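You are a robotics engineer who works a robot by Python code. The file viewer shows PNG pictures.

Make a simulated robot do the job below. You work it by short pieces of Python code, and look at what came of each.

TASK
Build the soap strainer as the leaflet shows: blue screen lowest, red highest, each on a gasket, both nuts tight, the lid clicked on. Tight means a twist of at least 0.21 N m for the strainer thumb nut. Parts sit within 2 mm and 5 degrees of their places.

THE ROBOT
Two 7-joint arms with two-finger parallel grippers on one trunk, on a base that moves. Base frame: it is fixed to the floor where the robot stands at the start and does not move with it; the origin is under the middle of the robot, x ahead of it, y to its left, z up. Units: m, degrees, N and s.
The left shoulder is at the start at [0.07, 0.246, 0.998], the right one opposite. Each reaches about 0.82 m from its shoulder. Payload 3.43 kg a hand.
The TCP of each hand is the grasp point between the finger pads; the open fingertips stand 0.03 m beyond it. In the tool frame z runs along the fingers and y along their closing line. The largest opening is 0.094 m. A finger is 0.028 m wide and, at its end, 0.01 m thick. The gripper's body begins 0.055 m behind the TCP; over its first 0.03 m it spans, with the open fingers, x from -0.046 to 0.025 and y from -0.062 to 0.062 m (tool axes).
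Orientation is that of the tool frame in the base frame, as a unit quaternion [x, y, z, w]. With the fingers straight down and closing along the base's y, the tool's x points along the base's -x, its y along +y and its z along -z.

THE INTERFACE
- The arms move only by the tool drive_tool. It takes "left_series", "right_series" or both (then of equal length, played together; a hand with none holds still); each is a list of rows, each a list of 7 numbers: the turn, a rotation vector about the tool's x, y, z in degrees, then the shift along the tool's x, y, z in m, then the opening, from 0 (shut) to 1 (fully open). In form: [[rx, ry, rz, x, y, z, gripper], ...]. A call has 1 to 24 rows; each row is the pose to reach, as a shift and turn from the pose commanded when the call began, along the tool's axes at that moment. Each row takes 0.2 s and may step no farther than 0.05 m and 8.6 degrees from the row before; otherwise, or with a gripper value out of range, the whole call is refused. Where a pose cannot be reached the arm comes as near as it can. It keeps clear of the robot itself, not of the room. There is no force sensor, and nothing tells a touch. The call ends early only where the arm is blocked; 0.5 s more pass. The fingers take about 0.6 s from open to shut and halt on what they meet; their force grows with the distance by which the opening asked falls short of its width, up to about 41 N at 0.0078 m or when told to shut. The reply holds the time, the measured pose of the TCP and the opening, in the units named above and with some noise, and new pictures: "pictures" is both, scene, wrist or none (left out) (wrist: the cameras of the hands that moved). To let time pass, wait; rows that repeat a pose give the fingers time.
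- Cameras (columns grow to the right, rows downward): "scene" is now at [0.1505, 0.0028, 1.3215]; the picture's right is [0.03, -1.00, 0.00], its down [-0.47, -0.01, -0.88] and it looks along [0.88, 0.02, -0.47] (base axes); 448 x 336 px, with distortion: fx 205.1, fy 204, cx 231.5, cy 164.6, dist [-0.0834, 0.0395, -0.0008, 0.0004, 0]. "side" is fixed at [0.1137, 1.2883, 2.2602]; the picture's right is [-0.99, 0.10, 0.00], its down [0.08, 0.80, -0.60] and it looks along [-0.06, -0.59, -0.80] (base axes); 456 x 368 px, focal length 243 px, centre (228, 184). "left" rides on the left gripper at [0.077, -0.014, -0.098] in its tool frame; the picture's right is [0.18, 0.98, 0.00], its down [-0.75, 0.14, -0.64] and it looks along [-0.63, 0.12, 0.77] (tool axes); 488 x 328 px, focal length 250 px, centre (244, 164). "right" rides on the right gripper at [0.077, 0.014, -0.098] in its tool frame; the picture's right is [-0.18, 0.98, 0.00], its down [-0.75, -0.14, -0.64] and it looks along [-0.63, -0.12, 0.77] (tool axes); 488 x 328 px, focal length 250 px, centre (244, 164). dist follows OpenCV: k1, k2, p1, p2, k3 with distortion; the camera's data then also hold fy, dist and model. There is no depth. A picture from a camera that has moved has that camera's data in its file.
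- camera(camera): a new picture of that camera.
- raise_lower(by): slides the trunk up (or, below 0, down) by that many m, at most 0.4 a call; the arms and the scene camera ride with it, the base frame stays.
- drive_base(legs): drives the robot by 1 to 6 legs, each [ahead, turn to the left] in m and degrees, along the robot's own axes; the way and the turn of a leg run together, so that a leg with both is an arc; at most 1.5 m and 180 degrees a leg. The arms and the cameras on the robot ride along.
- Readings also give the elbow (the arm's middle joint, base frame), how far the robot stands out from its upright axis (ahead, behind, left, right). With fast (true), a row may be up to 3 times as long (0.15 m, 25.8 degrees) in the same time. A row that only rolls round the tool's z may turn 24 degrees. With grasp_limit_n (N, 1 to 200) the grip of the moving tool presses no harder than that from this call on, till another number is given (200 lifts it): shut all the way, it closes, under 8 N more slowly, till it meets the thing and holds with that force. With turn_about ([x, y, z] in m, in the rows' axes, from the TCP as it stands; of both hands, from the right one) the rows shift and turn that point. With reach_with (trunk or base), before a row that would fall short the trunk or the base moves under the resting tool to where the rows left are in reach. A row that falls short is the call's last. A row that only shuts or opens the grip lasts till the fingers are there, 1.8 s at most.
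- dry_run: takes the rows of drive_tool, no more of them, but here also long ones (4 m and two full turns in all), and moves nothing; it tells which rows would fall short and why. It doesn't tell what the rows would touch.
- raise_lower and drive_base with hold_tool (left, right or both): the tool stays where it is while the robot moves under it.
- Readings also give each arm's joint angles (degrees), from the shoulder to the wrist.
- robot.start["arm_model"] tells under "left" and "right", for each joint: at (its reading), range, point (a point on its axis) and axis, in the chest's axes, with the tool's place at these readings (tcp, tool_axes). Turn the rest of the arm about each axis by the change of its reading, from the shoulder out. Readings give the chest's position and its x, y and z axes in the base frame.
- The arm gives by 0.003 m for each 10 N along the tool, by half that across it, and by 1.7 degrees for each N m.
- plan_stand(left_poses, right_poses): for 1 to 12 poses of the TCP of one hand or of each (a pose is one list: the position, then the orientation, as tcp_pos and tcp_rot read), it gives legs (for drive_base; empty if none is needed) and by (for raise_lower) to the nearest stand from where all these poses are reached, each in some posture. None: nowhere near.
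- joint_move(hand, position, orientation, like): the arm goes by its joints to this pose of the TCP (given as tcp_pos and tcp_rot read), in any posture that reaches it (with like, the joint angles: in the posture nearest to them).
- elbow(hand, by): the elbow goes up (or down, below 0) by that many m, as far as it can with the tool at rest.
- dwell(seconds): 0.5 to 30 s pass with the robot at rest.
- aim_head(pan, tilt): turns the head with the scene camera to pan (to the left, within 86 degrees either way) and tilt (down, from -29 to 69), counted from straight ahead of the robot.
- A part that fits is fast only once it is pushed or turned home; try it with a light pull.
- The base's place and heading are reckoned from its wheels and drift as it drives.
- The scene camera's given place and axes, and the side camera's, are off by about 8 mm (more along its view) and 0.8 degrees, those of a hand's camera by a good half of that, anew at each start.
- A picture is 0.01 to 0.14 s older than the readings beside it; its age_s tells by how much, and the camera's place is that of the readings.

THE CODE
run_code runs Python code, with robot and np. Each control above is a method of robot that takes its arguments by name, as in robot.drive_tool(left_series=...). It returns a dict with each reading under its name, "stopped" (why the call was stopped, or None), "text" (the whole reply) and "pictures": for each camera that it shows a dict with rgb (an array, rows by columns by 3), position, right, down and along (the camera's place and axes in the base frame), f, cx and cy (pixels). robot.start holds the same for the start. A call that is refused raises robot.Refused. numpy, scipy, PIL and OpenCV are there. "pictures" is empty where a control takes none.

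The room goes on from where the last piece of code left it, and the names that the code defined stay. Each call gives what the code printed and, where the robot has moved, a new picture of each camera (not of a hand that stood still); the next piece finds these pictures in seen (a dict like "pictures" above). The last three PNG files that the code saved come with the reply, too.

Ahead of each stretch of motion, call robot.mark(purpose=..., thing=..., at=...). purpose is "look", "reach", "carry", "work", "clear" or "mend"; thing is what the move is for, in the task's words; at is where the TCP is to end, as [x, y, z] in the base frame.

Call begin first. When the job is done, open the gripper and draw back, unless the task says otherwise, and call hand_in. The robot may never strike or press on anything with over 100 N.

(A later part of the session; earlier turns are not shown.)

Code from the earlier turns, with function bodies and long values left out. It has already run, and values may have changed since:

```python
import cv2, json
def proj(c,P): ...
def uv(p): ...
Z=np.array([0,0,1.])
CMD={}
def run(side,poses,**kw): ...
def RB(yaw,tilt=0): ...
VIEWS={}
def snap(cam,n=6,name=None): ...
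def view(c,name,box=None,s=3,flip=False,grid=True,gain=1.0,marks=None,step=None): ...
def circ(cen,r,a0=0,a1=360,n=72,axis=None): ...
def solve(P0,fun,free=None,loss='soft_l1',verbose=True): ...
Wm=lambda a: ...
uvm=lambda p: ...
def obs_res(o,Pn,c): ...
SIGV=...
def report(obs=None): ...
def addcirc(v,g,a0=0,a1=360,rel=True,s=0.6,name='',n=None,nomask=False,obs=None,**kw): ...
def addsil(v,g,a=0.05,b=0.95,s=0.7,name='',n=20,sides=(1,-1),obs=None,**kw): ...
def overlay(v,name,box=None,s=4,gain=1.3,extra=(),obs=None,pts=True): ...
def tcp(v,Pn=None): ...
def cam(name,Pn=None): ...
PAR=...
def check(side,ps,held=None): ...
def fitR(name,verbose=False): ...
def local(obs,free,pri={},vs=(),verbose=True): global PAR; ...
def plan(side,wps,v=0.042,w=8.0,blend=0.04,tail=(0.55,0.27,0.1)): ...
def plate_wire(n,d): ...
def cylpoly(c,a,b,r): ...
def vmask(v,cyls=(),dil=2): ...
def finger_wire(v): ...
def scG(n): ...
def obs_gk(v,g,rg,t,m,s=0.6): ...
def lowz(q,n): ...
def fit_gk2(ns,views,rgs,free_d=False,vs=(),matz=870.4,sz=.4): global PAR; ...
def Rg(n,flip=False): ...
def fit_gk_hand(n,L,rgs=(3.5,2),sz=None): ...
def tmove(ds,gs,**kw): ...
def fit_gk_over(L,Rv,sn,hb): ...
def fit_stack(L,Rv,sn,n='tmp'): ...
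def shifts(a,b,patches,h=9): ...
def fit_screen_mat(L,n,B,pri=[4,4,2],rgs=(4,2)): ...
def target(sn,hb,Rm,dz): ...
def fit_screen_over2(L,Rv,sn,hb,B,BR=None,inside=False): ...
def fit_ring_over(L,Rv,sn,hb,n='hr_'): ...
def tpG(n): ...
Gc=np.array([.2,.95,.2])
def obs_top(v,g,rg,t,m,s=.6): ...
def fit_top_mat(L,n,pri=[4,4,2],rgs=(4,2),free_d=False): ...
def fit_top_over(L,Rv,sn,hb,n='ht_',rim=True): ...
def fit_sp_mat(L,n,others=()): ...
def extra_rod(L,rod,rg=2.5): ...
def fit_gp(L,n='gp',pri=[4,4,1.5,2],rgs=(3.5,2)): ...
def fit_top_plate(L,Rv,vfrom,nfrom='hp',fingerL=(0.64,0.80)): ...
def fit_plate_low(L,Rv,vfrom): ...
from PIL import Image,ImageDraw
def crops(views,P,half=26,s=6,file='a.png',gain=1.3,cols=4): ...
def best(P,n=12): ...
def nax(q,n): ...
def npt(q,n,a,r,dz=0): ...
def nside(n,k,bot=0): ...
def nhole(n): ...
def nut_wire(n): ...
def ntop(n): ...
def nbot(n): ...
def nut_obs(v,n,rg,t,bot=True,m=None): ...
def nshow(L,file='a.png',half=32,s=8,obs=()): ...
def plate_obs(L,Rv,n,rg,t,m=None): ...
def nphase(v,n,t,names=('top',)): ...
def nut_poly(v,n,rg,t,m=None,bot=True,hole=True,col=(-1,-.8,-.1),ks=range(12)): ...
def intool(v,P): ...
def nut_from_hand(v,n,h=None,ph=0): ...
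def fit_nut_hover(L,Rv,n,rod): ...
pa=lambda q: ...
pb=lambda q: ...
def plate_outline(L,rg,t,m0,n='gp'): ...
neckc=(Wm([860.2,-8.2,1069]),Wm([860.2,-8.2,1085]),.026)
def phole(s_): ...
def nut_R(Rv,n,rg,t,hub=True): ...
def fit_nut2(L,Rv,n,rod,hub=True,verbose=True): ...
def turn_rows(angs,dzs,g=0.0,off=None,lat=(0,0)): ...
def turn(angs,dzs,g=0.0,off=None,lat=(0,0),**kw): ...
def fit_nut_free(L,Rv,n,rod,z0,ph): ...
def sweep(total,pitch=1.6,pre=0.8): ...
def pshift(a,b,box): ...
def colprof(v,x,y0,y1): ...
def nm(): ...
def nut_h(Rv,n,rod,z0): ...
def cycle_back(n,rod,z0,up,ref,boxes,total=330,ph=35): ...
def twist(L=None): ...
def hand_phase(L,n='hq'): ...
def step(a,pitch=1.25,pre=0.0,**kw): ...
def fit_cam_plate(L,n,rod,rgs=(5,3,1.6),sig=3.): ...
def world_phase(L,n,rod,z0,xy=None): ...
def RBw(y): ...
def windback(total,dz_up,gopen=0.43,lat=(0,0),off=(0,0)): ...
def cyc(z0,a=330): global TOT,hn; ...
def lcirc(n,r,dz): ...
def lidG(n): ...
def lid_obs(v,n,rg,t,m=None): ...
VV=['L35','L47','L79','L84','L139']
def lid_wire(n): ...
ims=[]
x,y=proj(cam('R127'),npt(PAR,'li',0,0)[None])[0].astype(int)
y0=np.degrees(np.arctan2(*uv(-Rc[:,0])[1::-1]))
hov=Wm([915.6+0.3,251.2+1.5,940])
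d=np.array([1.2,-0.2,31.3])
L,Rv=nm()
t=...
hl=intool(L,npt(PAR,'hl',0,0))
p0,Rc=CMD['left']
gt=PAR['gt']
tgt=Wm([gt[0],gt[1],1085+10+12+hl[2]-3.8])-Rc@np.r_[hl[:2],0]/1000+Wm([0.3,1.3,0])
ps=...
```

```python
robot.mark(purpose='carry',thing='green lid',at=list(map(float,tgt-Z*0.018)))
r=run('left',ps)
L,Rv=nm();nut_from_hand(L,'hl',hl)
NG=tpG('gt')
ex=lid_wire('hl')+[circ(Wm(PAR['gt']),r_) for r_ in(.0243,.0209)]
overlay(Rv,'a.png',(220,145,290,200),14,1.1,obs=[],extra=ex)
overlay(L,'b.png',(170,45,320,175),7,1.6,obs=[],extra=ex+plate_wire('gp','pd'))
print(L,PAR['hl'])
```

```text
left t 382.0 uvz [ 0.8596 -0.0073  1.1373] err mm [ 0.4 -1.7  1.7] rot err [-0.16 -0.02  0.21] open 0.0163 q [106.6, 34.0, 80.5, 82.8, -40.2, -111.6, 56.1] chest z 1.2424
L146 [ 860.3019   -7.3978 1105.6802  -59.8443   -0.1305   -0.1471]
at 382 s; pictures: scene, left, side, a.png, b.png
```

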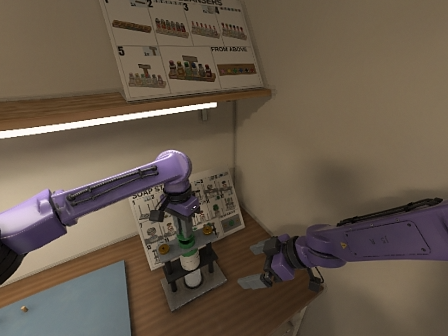

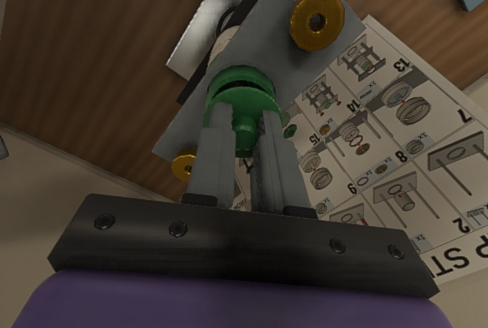

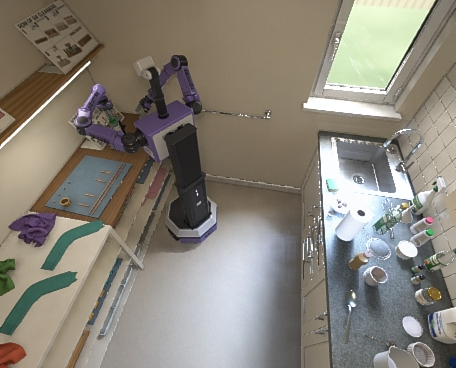

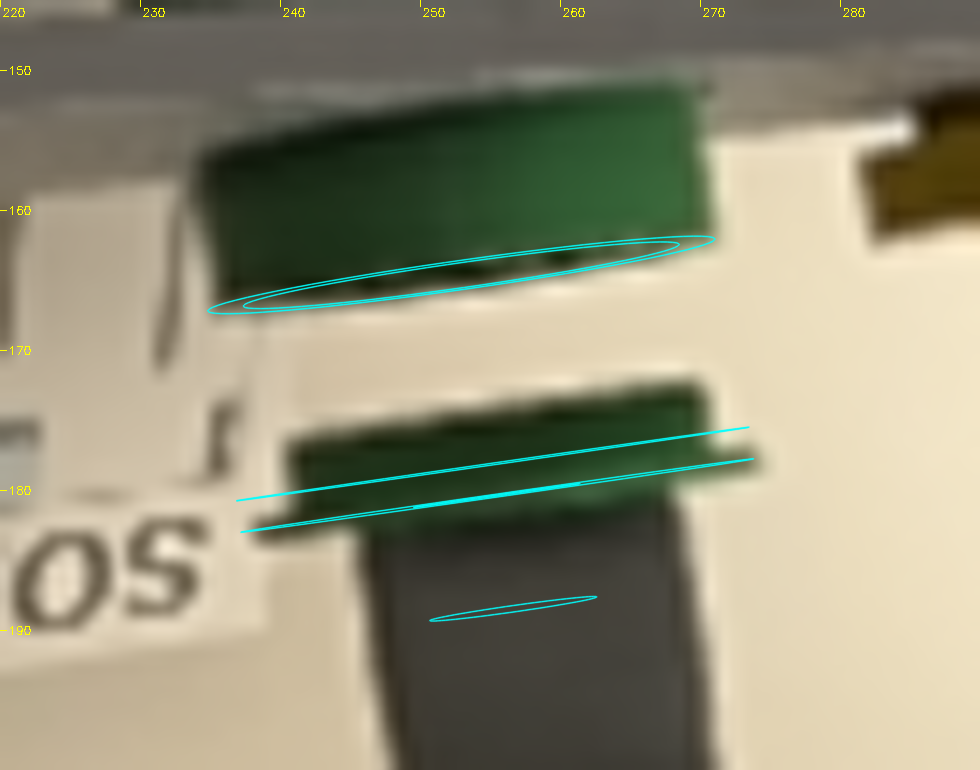

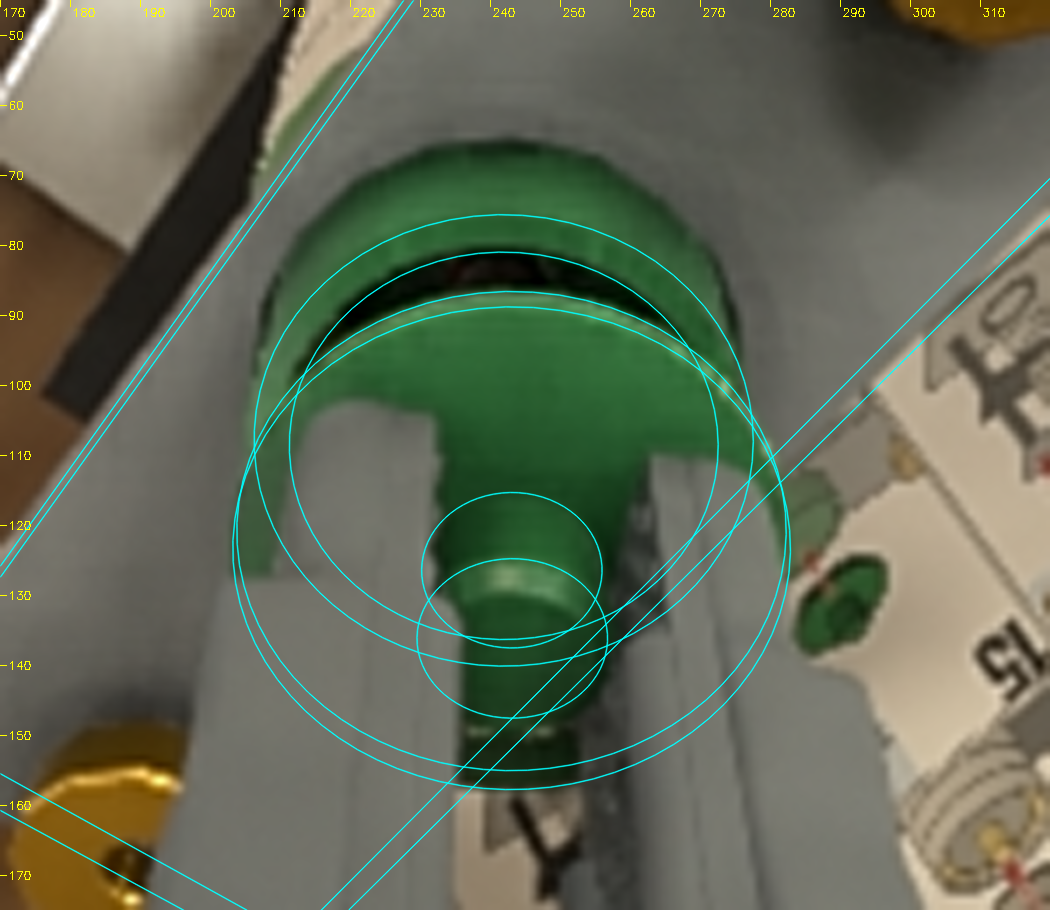

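```python
PAR['pg']=np.array([20.3,9.5]);PAR['ld'][1]=2.4;GT0=PAR['gt'].copy()
def fit_lid_hover(L,Rv,plug=True):
    n='hl';nut_from_hand(L,n,hl);n0=PAR[n].copy();PAR.setdefault('d'+L,np.zeros(6));g=lidG(n)
    for rg in(3.,2.,1.4):
        t=[];m=vmask(L,dil=2)
        plate_outline(L,rg,t,vmask(L,cyls=[(npt(PAR,n,0,0,-10),npt(PAR,n,0,0),.026),neckc]+[(Wm(PAR[k])-Z*.009,Wm(PAR[k])+Z*.007,.018) for k in('tL','tR')]))
        lidpoly=cylpoly(cam(L),npt(PAR,n,0,0,-2.4),npt(PAR,n,0,0),.0245);out=lambda px:np.array([cv2.pointPolygonTest(np.array(lidpoly,np.float32),(float(x),float(y)),True)<-1.5 for x,y in px])
        addcirc(L,lambda q:(Wm(q['gt']),.0209),-60,60,rng=min(rg,2),mask=out,obs=t,name='bore',col=(.3,1,.3),n=24,s=.4)
        addcirc(L,g['bot'],-40,40,rng=min(rg,2),mask=None,obs=t,name='lid',col=(-.3,-1,-.3),n=20,s=.4)
        addcirc(L,g['top'],165,195,rng=min(rg,2),mask=lambda px:(px[:,0]>237)&(px[:,0]<251),obs=t,name='lidfar',n=8,s=.6)
        if plug:
            addsil(Rv,lambda q:(npt(q,n,0,0,-q['pg'][1]),npt(q,n,0,0,-2.4),q['pg'][0]/1000),0.25,0.7,rng=min(rg,2),obs=t,name='plug',n=5,s=0.25,mask=None)
            addcirc(Rv,lambda q:(npt(q,n,0,0,-q['pg'][1]),q['pg'][0]/1000,npt(q,n,0,0,1000)-npt(q,n,0,0)),-65,65,rng=rg,obs=t,name='plugB',n=20,s=.5,mask=None)
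        addsil(Rv,lambda q:(Wm(q['gt'])-Z*.009,Wm(q['gt']),q['nk'][0]/1000),0.1,0.8,rng=min(rg,2),obs=t,name='neck',n=6,s=0.25,mask=None)
        addcirc(Rv,lambda q:(Wm(q['gt']),q['nk'][0]/1000),125,235,rng=min(rg,2),obs=t,name='neckT',n=16,s=.6,mask=None)
        def fun(q):
            cs={v:cam(v,q) for v in(L,Rv)};p,Rt=tcp(L,q)
            return [obs_res(o,q,cs[o[0]]) for o in t]+[q['d'+L]/SIGV['left']/2,((npt(q,n,0,0)-p)@Rt*1000-hl)/[.4,.25,.5],(q[n][3:]-n0[3:])/[1,.5,.5],(q['gt']-GT0)/[.6,.6,.6],(q['pg']-[20.3,9.5])/[1,1],(q['nk']-24.3)/.5]
        PAR.update(solve(PAR,fun,free=[n,'d'+L,'gt','pg','nk'],verbose=rg<1.5))
    report(t);off=uvm(npt(PAR,n,0,0,-PAR['pg'][1]))-PAR['gt'];print('\nplug bottom - neck top',off.round(2),'hand err',uvm(tcp(L)[0]-CMD['left'][0]).round(2));return t,off
PAR['nk']=np.array([24.3])
t,off=fit_lid_hover(L,Rv)
overlay(Rv,'a.png',(220,145,290,200),14,1.1,obs=t)
overlay(L,'b.png',(170,45,320,175),7,1.6,obs=t)
```

```text
n 187 rms 0.52 med 0.22
  gt [ 860.07   -7.38 1084.47] +- [0.15 0.14 0.19]
  hl [ 860.59   -6.32 1106.01  -59.84   -0.1    -0.17] +- [0.21 0.17 0.36 1.   0.4  0.43]
  pg [20.29  8.97] +- [0.11 0.4 ]
  nk [24.09] +- [0.1]
  dL146 [ 0.6  -0.47  0.79 -0.03  0.16 -0.15] +- [0.66 0.44 0.3  0.14 0.17 0.13]
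L146 line e-10 (38, np.float64(-0.06), np.float64(0.29)) | L146 line e10 (17, np.float64(0.21), np.float64(0.66)) | L146 line e0-1 (5, np.float64(0.19), np.float64(0.08)) | L146 line e01 (4, np.float64(-0.05), np.float64(0.22)) | L146 circ bore (22, np.float64(-0.06), np.float64(0.16)) | L146 circ lid (20, np.float64(0.03), np.float64(0.15)) | L146 circ lidfar (5, np.float64(-0.06), np.float64(0.15)) | R146 sil plug (5, np.float64(-0.05), np.float64(0.03)) | R146 sil plug (5, np.float64(-0.05), np.float64(0.07)) | R146 circ plugB (20, np.float64(-0.03), np.float64(0.12)) | R146 sil neck (6, np.float64(0.03), np.float64(0.05)) | R146 sil neck (6, np.float64(0.05), np.float64(0.07)) | R146 circ neckT (16, np.float64(-0.07), np.float64(0.14)) | 
plug bottom - neck top [ 0.54  1.04 12.57] hand err [ 0.74 -0.04  1.6 ]
at 382 s; pictures: a.png, b.png
```

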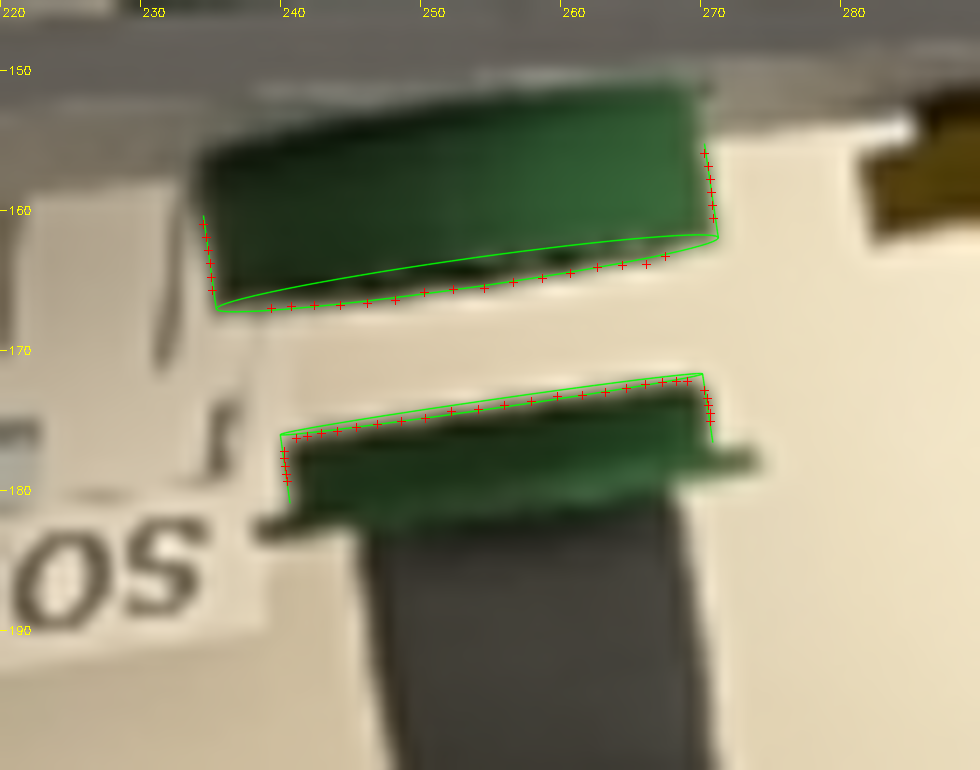

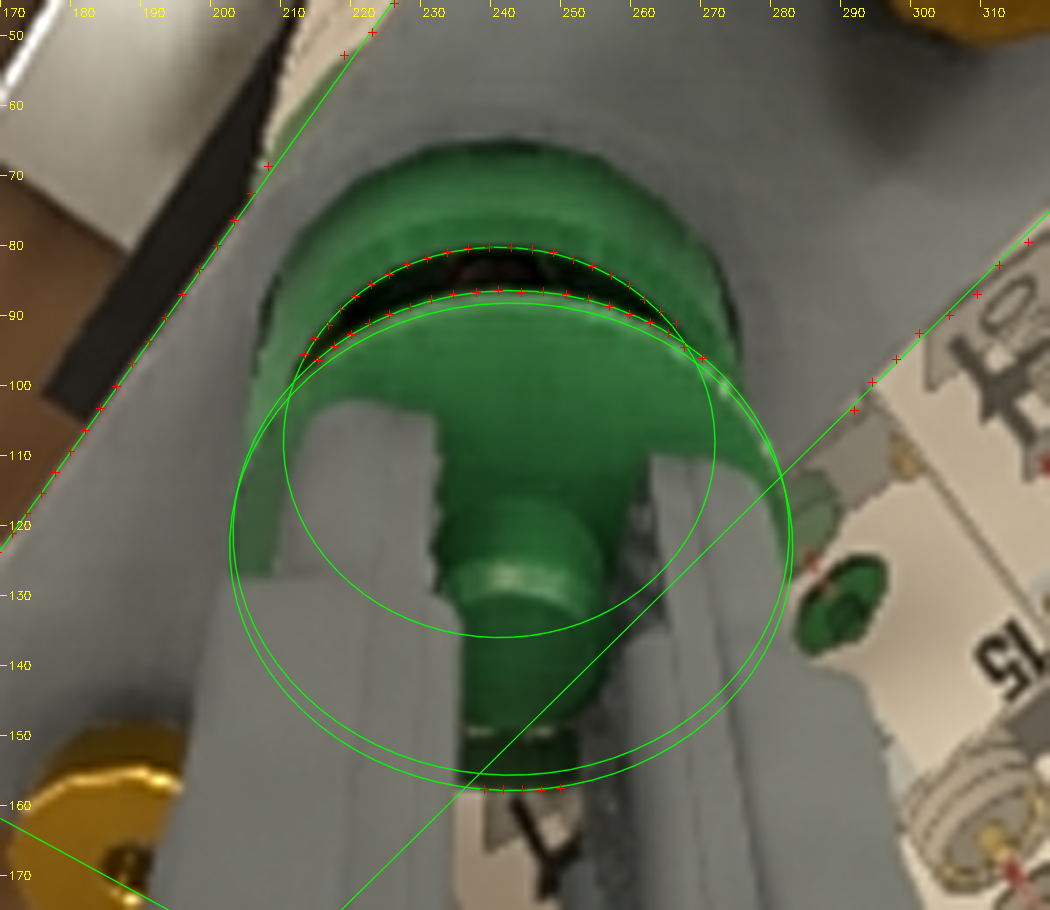

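```python
GT0=PAR['gt'].copy()
p0,Rc=CMD['left']
r=run('left',[(p0+Wm(d),Rc,0.0) for d in ([-0.6,-0.9,-4],[-0.7,-1.1,-8],[-0.7,-1.1,-10.6])])
L,Rv=nm();t,off=fit_lid_hover(L,Rv)
overlay(Rv,'a.png',(220,145,290,200),14,1.1,obs=t)
overlay(L,'b.png',(170,45,320,175),7,1.6,obs=t)
```

```text
left t 383.1 uvz [ 0.859  -0.0085  1.1276] err mm [ 0.5 -1.8  2.6] rot err [-0.16 -0.02  0.21] open 0.0163 q [105.8, 34.0, 80.1, 83.2, -41.4, -110.2, 55.6] chest z 1.2424
n 165 rms 0.74 med 0.35
  gt [ 859.77   -7.57 1083.9 ] +- [0.35 0.27 0.3 ]
  hl [ 860.04   -7.31 1097.22  -59.84    0.77    0.11] +- [0.2  0.16 0.39 1.   0.59 0.48]
  pg [20.06 11.  ] +- [0.12 0.48]
  nk [24.07] +- [0.11]
  dL147 [ 0.36 -0.12  0.59  0.09  0.25 -0.05] +- [0.67 0.49 0.31 0.16 0.18 0.11]
L147 line e-10 (38, np.float64(-0.02), np.float64(0.27)) | L147 line e10 (21, np.float64(0.11), np.float64(0.36)) | L147 line e0-1 (5, np.float64(0.52), np.float64(0.04)) | L147 line e01 (4, np.float64(0.0), np.float64(0.5)) | L147 circ bore (9, np.float64(-0.3), np.float64(0.35)) | L147 circ lid (20, np.float64(0.04), np.float64(0.12)) | L147 circ lidfar (5, np.float64(0.02), np.float64(0.1)) | R147 sil plug (5, np.float64(-0.09), np.float64(0.08)) | R147 sil plug (5, np.float64(-0.09), np.float64(0.08)) | R147 circ plugB (12, np.float64(-0.19), np.float64(0.55)) | R147 sil neck (6, np.float64(0.1), np.float64(0.05)) | R147 sil neck (6, np.float64(0.13), np.float64(0.06)) | R147 circ neckT (11, np.float64(-0.36), np.float64(0.54)) | 
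plug bottom - neck top [0.25 0.41 2.32] hand err [ 0.9  -0.12  3.09]
at 383 s; pictures: scene, left, side, a.png, b.png
```

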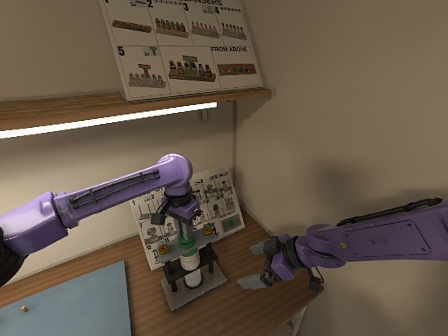

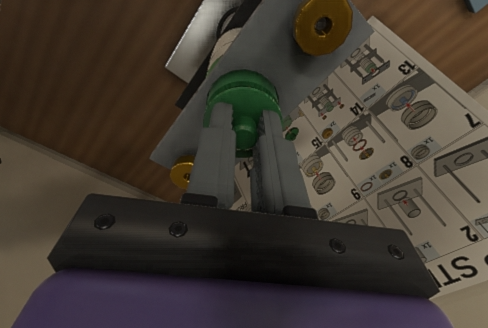

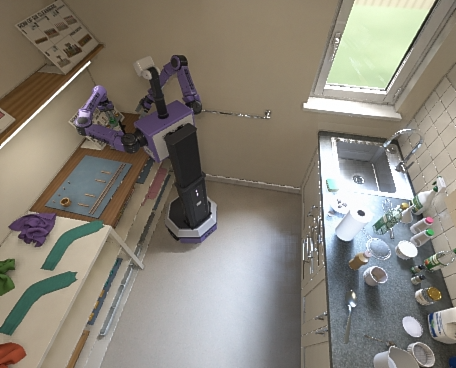

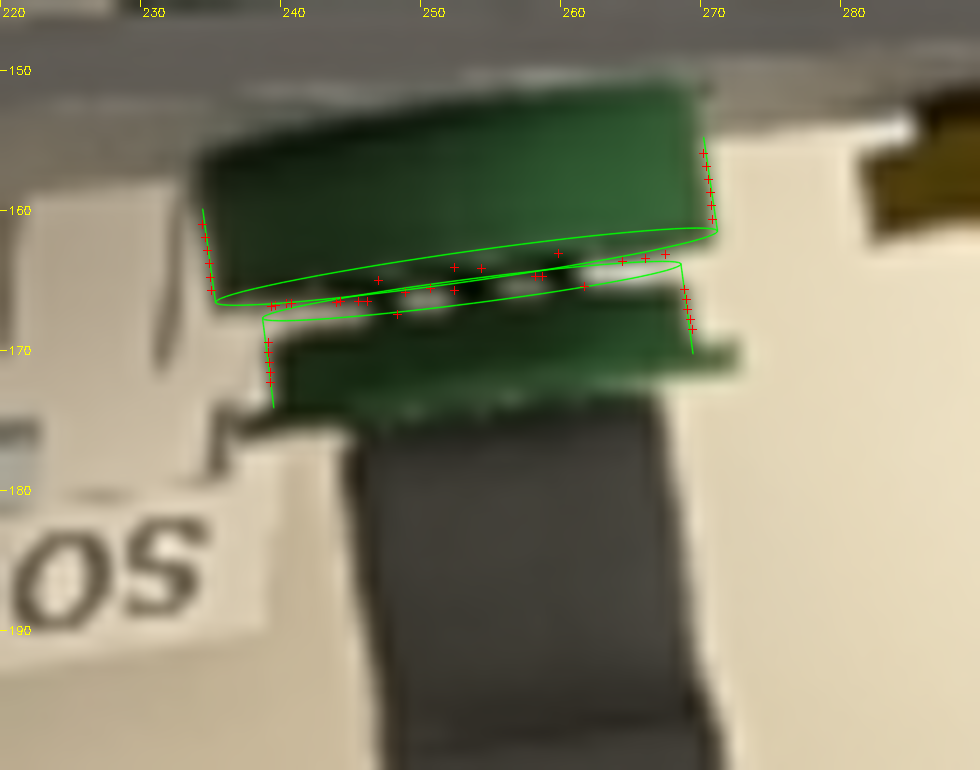

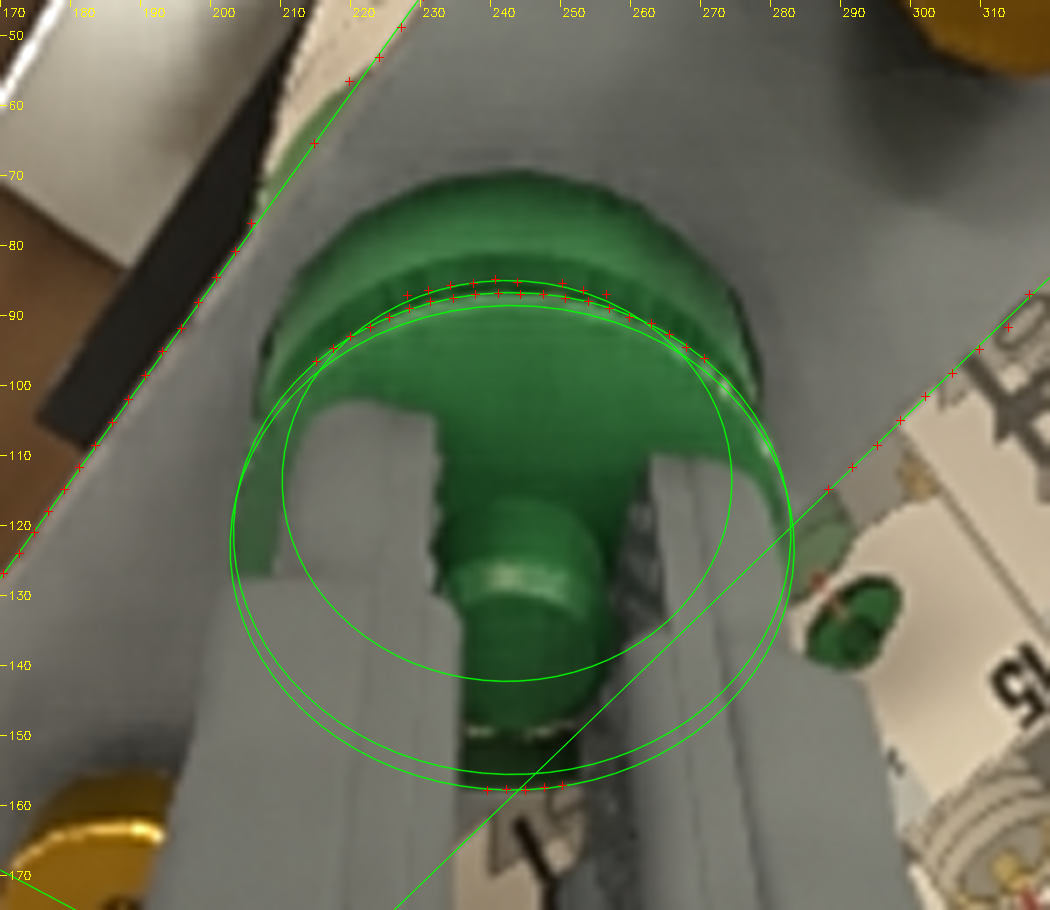

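```python
PAR['gt']=GT0.copy();PAR['pg']=np.array([20.3,9.0])
p0,Rc=CMD['left']
r=run('left',[(p0+Wm(d),Rc,0.0) for d in ([-0.3,-0.3,-2.5],[-0.4,-0.4,-5.5],[-0.4,-0.4,-8.5],[-0.4,-0.4,-10.8])])
L,Rv=nm();print(L,uvm(tcp(L)[0]),uvm(tcp(L)[0]-CMD['left'][0]))
def lid_h(Rv,z0,verbose=True):
    PAR['hl']=np.r_[PAR['gt'][:2],z0,0.];return lid_wire('hl')[:2]
nut_from_hand(L,'hl',hl);print(PAR['hl'])
overlay(Rv,'a.png',(220,140,290,195),14,1.3,obs=[],extra=lid_wire('hl')[:2]+[circ(Wm(PAR['gt']),.0241)])
view(VIEWS[Rv],'c.png',(220,140,290,195),14,gain=1.3)
view(VIEWS[L],'b.png',(170,45,320,175),6,gain=1.6)
```

```text
left t 384.2 uvz [ 0.8577 -0.0074  1.1175] err mm [-0.4 -0.3  3.3] rot err [-0.3  -0.2   0.21] open 0.0163 q [105.2, 34.2, 79.7, 83.7, -42.6, -108.8, 55.2] chest z 1.2425
L148 [ 857.1998   -6.4347 1119.2472] [-0.9037  0.6704  5.0849]
[ 858.4007   -7.7689 1086.8926  -59.8132   -0.2079   -0.1521]
at 384 s; pictures: scene, left, side, a.png, c.png, b.png
```

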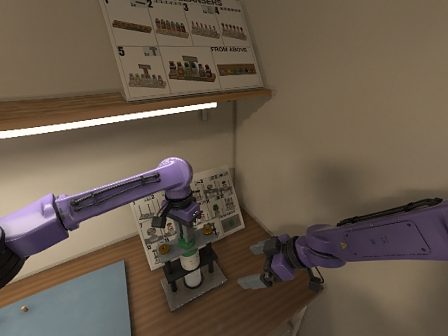

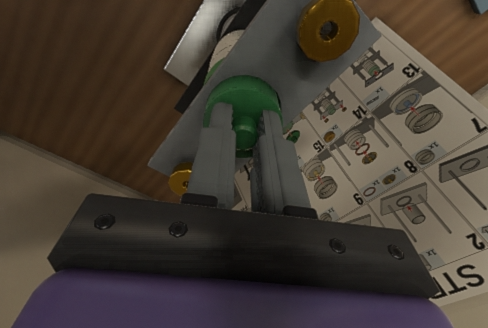

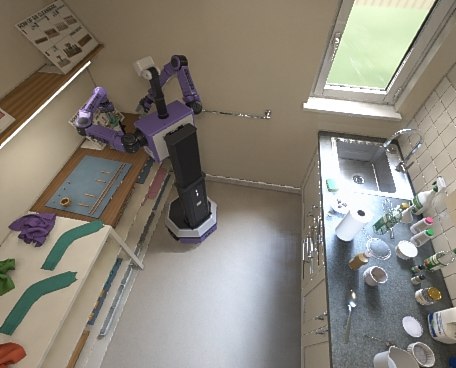

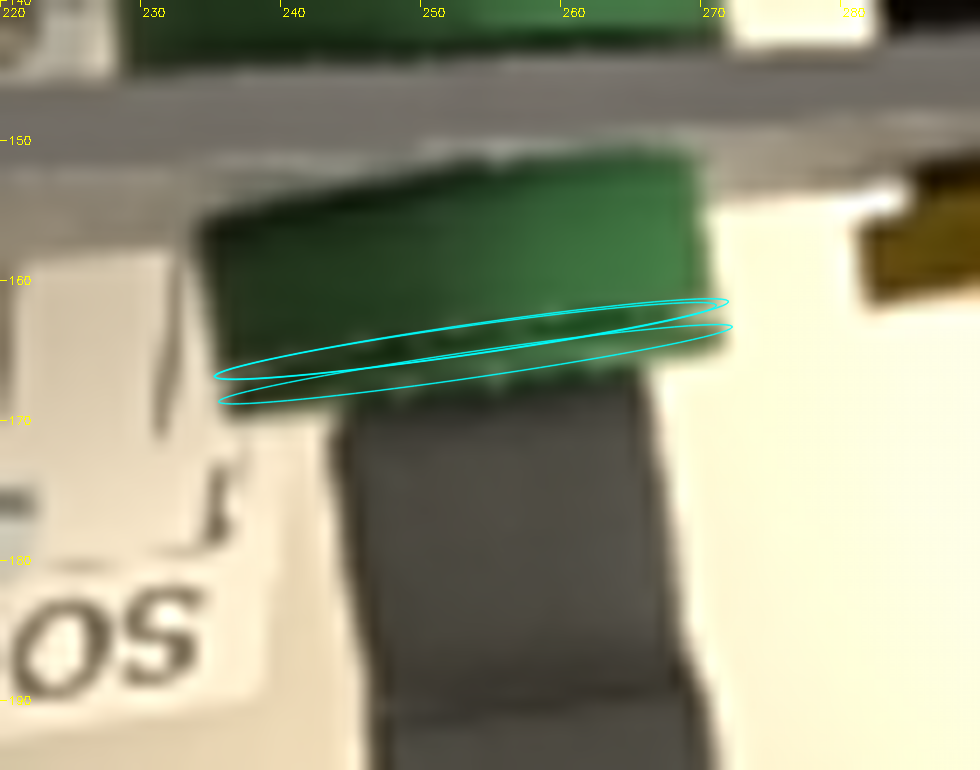

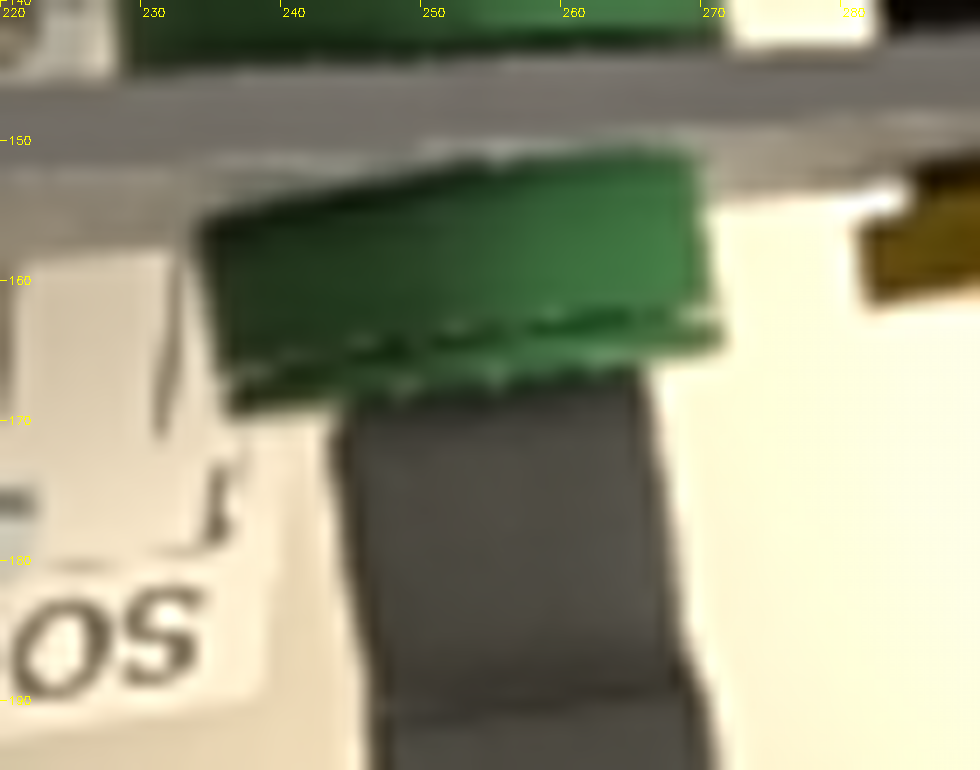

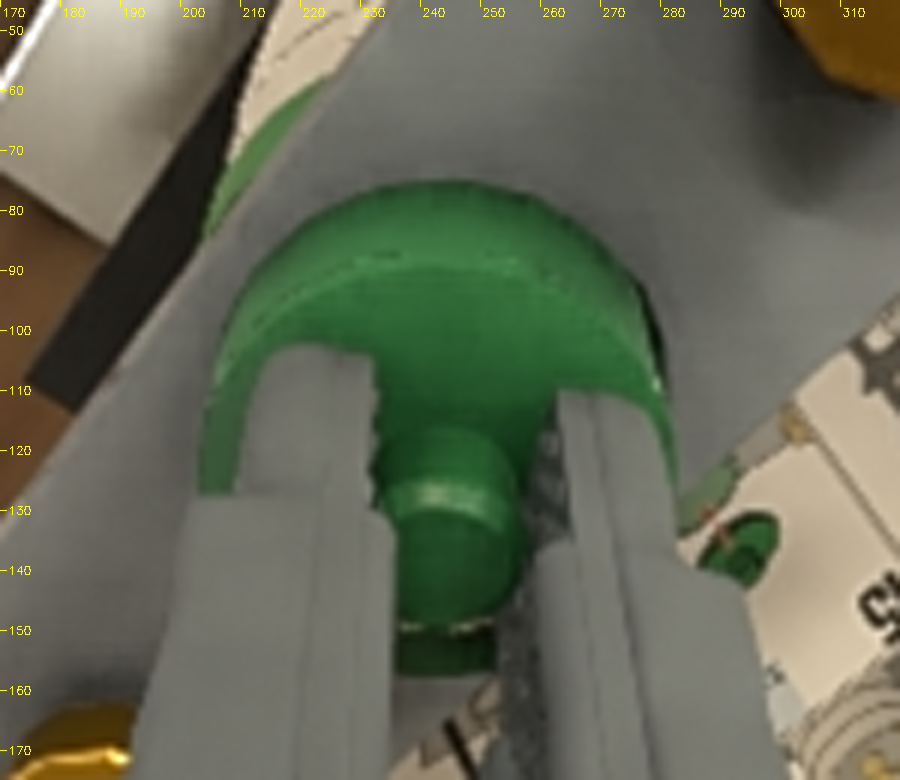

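```python
p0,Rc=CMD['left'];pN=p0.copy()
robot.mark(purpose='work',thing='green lid',at=list(map(float,p0-Z*0.001)))
r=run('left',[(p0+Wm([0,0,-d]),Rc,0.0) for d in (2.5,5.5,8.0,9.5)])
L,Rv=nm();print(L,uvm(tcp(L)[0]),uvm(tcp(L)[0]-CMD['left'][0]))
print([pshift('R148',Rv,b) for b in((212,141,232,153),(262,152,276,160),(232,166,244,174),(243,180,272,197))])
view(VIEWS[Rv],'c.png',(220,140,290,195),14,gain=1.3)
view(VIEWS[L],'b.png',(170,45,320,175),6,gain=1.6)
```

```text
left t 385.3 uvz [ 0.857  -0.0094  1.1194] err mm [-1.1 -2.3 14.7] rot err [-0.54 -0.3   0.21] open 0.0163 q [104.3, 34.4, 80.8, 83.9, -43.5, -109.1, 55.5] chest z 1.2411
L149 [ 856.7556   -7.8643 1120.0745] [-1.3479 -0.7593 15.4121]
[(array([-0.44, -0.3 ], dtype=float32), 0.96), (array([-0.49, -0.33], dtype=float32), 0.997), (array([-0.89, -1.11], dtype=float32), 0.972), (array([-0.83, -1.62], dtype=float32), 0.997)]
at 385 s; pictures: scene, side, c.png, b.png
```

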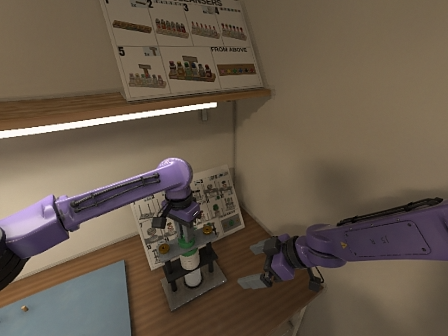

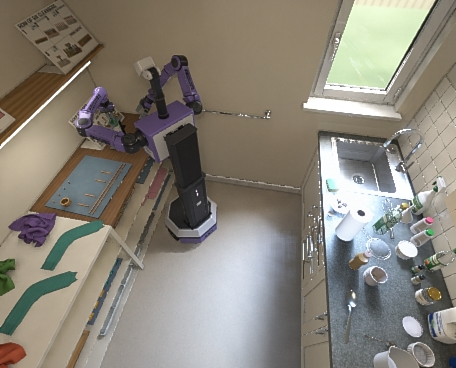

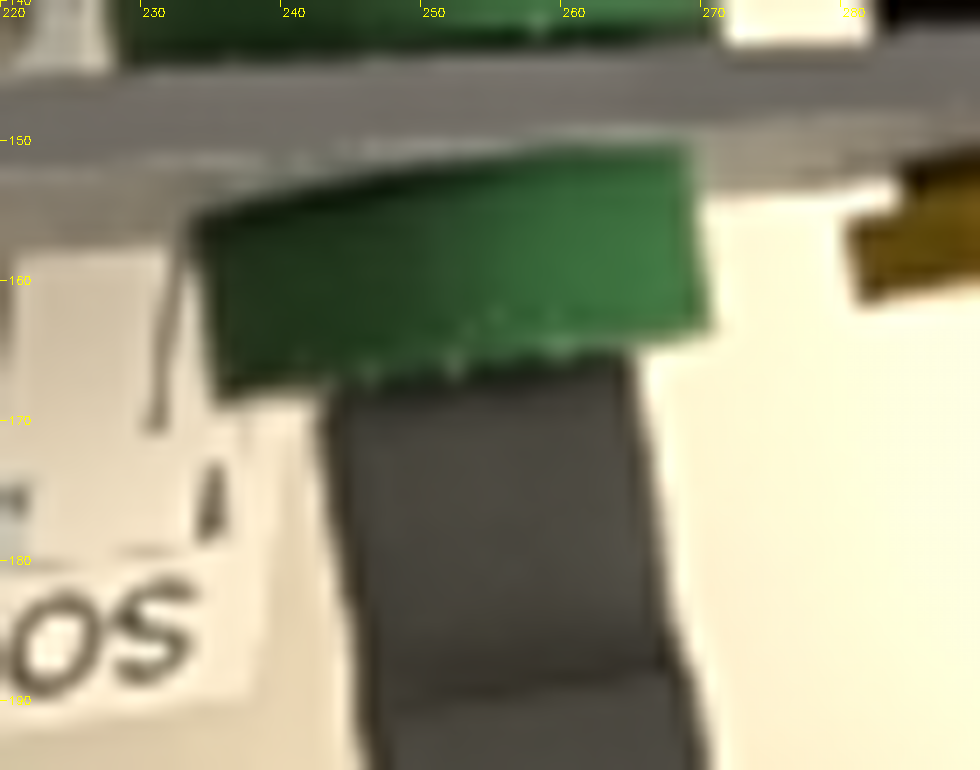

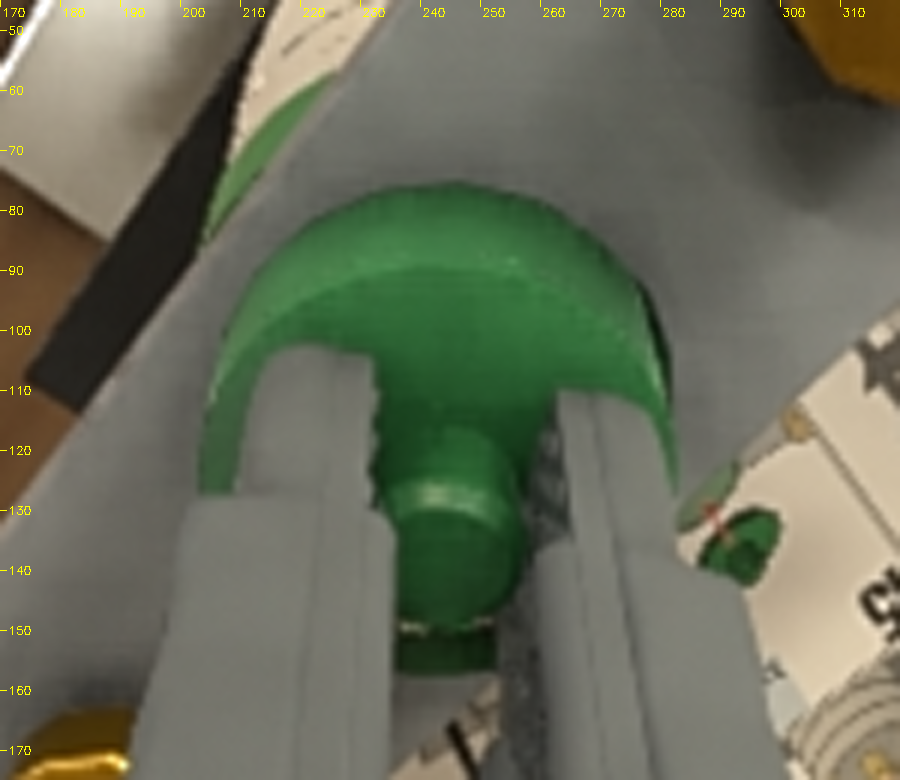

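```python
r=run('left',[(pN+Wm([0,0,d]),Rc,0.0) for d in (-5.5,-1.5,1.0,2.4)])
L,Rv=nm();print(L,uvm(tcp(L)[0]),uvm(tcp(L)[0]-CMD['left'][0]))
print([pshift('R149',Rv,b) for b in((212,141,232,153),(262,152,276,160),(232,164,244,174),(243,180,272,197),(224,122,275,140))])
view(VIEWS[Rv],'c.png',(220,140,290,195),14,gain=1.3)
```

```text
left t 386.6 uvz [ 0.8582 -0.0081  1.1201] err mm [ 0.1 -0.9  3.5] rot err [-0.23 -0.11  0.21] open 0.0163 q [104.9, 34.2, 80.2, 83.6, -42.5, -109.5, 55.6] chest z 1.2417
L150 [ 857.1817   -7.0326 1120.7875] [-0.9218  0.0725  4.2251]
[(array([0.69, 0.22], dtype=float32), 0.965), (array([1.02, 0.35], dtype=float32), 0.999), (array([0.95, 0.92], dtype=float32), 0.987), (array([0.88, 1.68], dtype=float32), 0.997), (array([1.12, 0.38], dtype=float32), 0.992)]
at 387 s; pictures: scene, side, c.png
```

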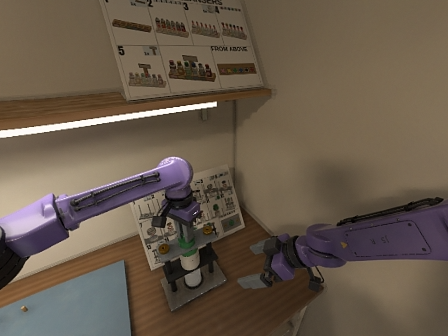

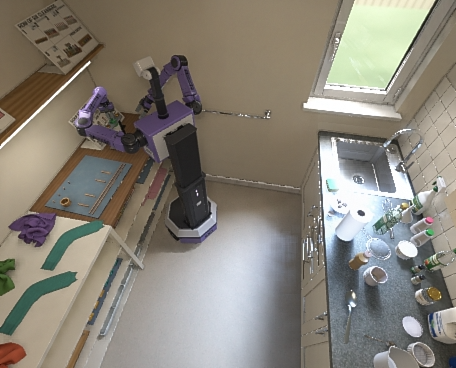

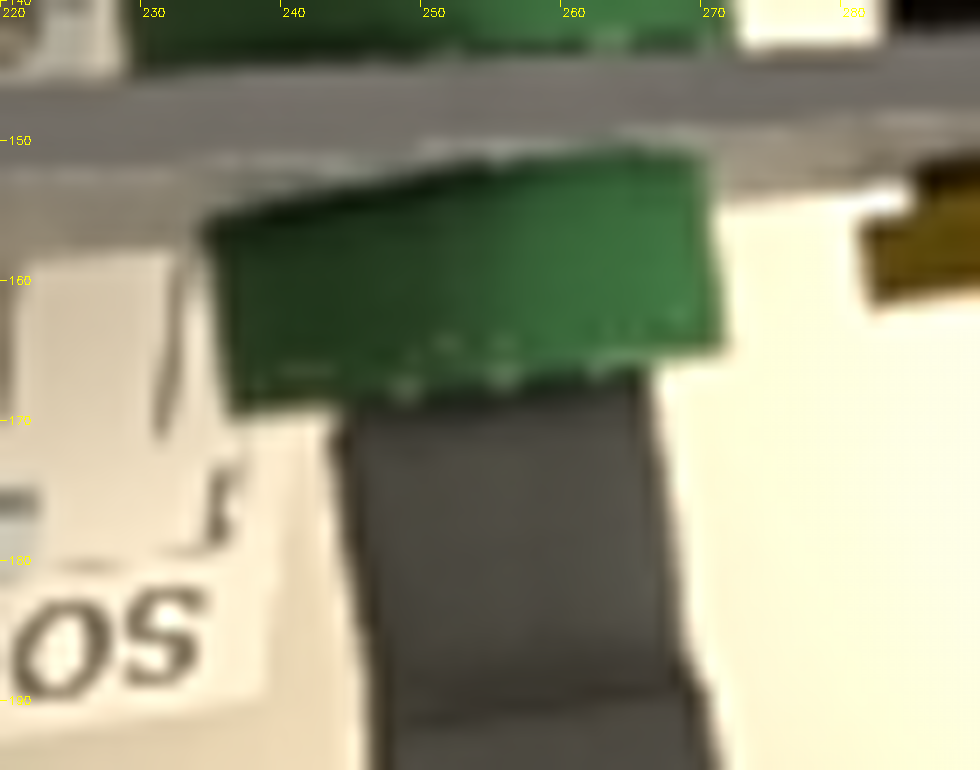

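```python
snap('right',16,'R151');fitR('R151')
def edge_y(v,xs,y0,y1,ch=(1,0,0)):
    im=VIEWS[v]['rgb']@np.array(ch,float);out=[]
    for x in xs:
        p=im[y0:y1,x];g=np.abs(np.diff(p));i=g.argmax();lo,hi=max(0,i-2),min(len(g),i+3);w=g[lo:hi]**2;out.append(y0+0.5+(np.arange(lo,hi)*w).sum()/w.sum())
    return np.round(np.mean(out),2)
for v in('R144','R146','R147','R148','R149','R150','R151'):
    print(v,'green/white',edge_y(v,range(240,262),122,134),'ring seam',edge_y(v,range(240,262),113,122),'plate bottom L',edge_y(v,range(274,281),138,148),'plate bot R',edge_y(v,range(212,226),141,150),'lid top R',edge_y(v,range(238,243),164,173),'lid top L',edge_y(v,range(267,270),160,169))
a=[]
for v in('R147','R148','R149','R151'):
    view(VIEWS[v],'t.png',(220,100,282,178),8,gain=1.5);a.append(np.array(Image.open('t.png').convert('RGB')))
Image.fromarray(np.vstack([np.hstack(a[:2]),np.hstack(a[2:])])).save('a.png')
```

```text
R144 green/white 126.22 ring seam 116.6 plate bottom L 142.8 plate bot R 145.37 lid top R 166.25 lid top L 162.02
R146 green/white 126.27 ring seam 116.51 plate bottom L 142.83 plate bot R 145.05 lid top R 166.39 lid top L 162.36
R147 green/white 126.31 ring seam 116.53 plate bottom L 142.8 plate bot R 144.99 lid top R 167.12 lid top L 163.16
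R148 green/white 126.04 ring seam 116.5 plate bottom L 142.68 plate bot R 144.58 lid top R 169.01 lid top L 165.16
R149 green/white 125.54 ring seam 116.85 plate bottom L 142.59 plate bot R 144.49 lid top R 167.78 lid top L 163.91
R150 green/white 126.21 ring seam 116.53 plate bottom L 142.68 plate bot R 144.58 lid top R 169.01 lid top L 165.21
R151 green/white 126.21 ring seam 116.52 plate bottom L 142.68 plate bot R 144.82 lid top R 169.01 lid top L 165.21
at 387 s; pictures: t.png, a.png
```

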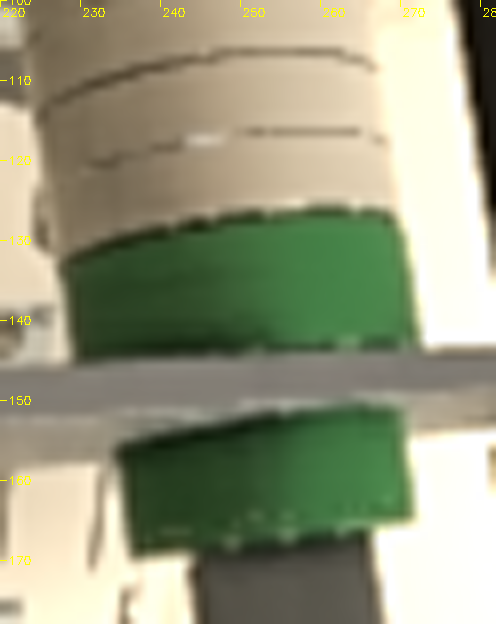

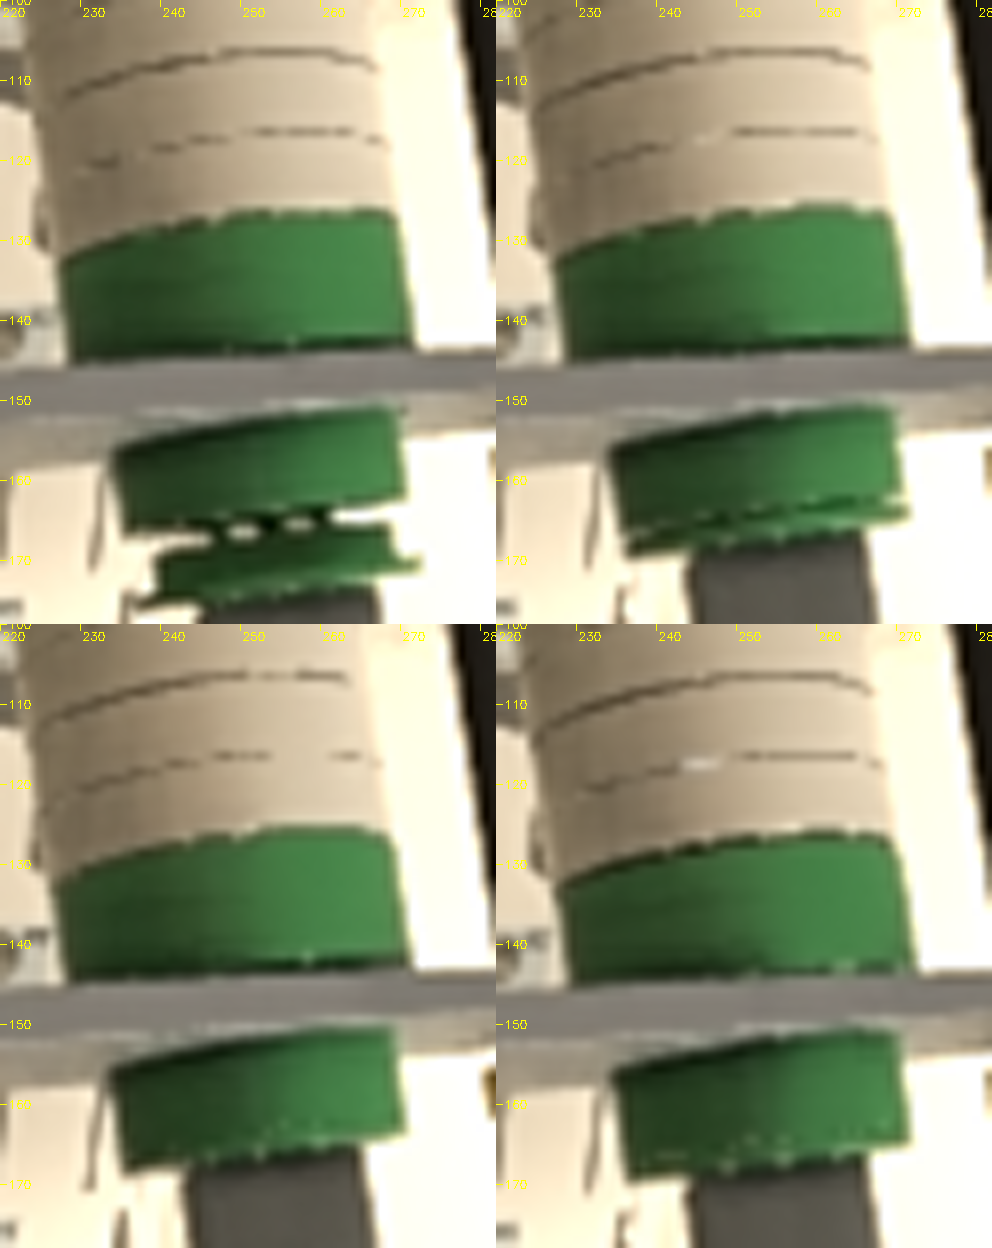

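```python
p0,Rc=CMD['left']
r=run('left',[(p0+Z*0.001,Rc,0.0),(p0+Z*0.002,Rc,0.0)])
L,Rv=nm();print(L,uvm(tcp(L)[0]),uvm(tcp(L)[0]-CMD['left'][0]))
print([pshift('R150',Rv,b) for b in((212,141,232,153),(232,164,244,174),(243,180,272,197))])
for v in('R150',Rv): print(v,'green/white',edge_y(v,range(240,262),122,134),'plate bottom L',edge_y(v,range(274,281),138,148),'lid top R',edge_y(v,range(238,243),164,173),'lid top L',edge_y(v,range(267,270),160,169))
view(VIEWS[Rv],'c.png',(220,115,290,185),12,gain=1.4)
```

```text
left t 387.2 uvz [ 0.8588 -0.0086  1.1208] err mm [ 0.7 -1.5  2.2] rot err [-0.21 -0.27  0.12] open 0.0163 q [105.1, 34.1, 80.2, 83.6, -42.3, -109.6, 55.7] chest z 1.2418
L151 [ 858.1425   -6.966  1121.988 ] [0.039  0.139  3.4256]
[(array([0.01, 0.12], dtype=float32), 0.988), (array([0.08, 0.88], dtype=float32), 0.994), (array([0.14, 0.87], dtype=float32), 0.998)]
R150 green/white 126.21 plate bottom L 142.68 lid top R 169.01 lid top L 165.21
R151 green/white 126.67 plate bottom L 142.74 lid top R 169.94 lid top L 166.26
at 387 s; pictures: scene, side, c.png
```

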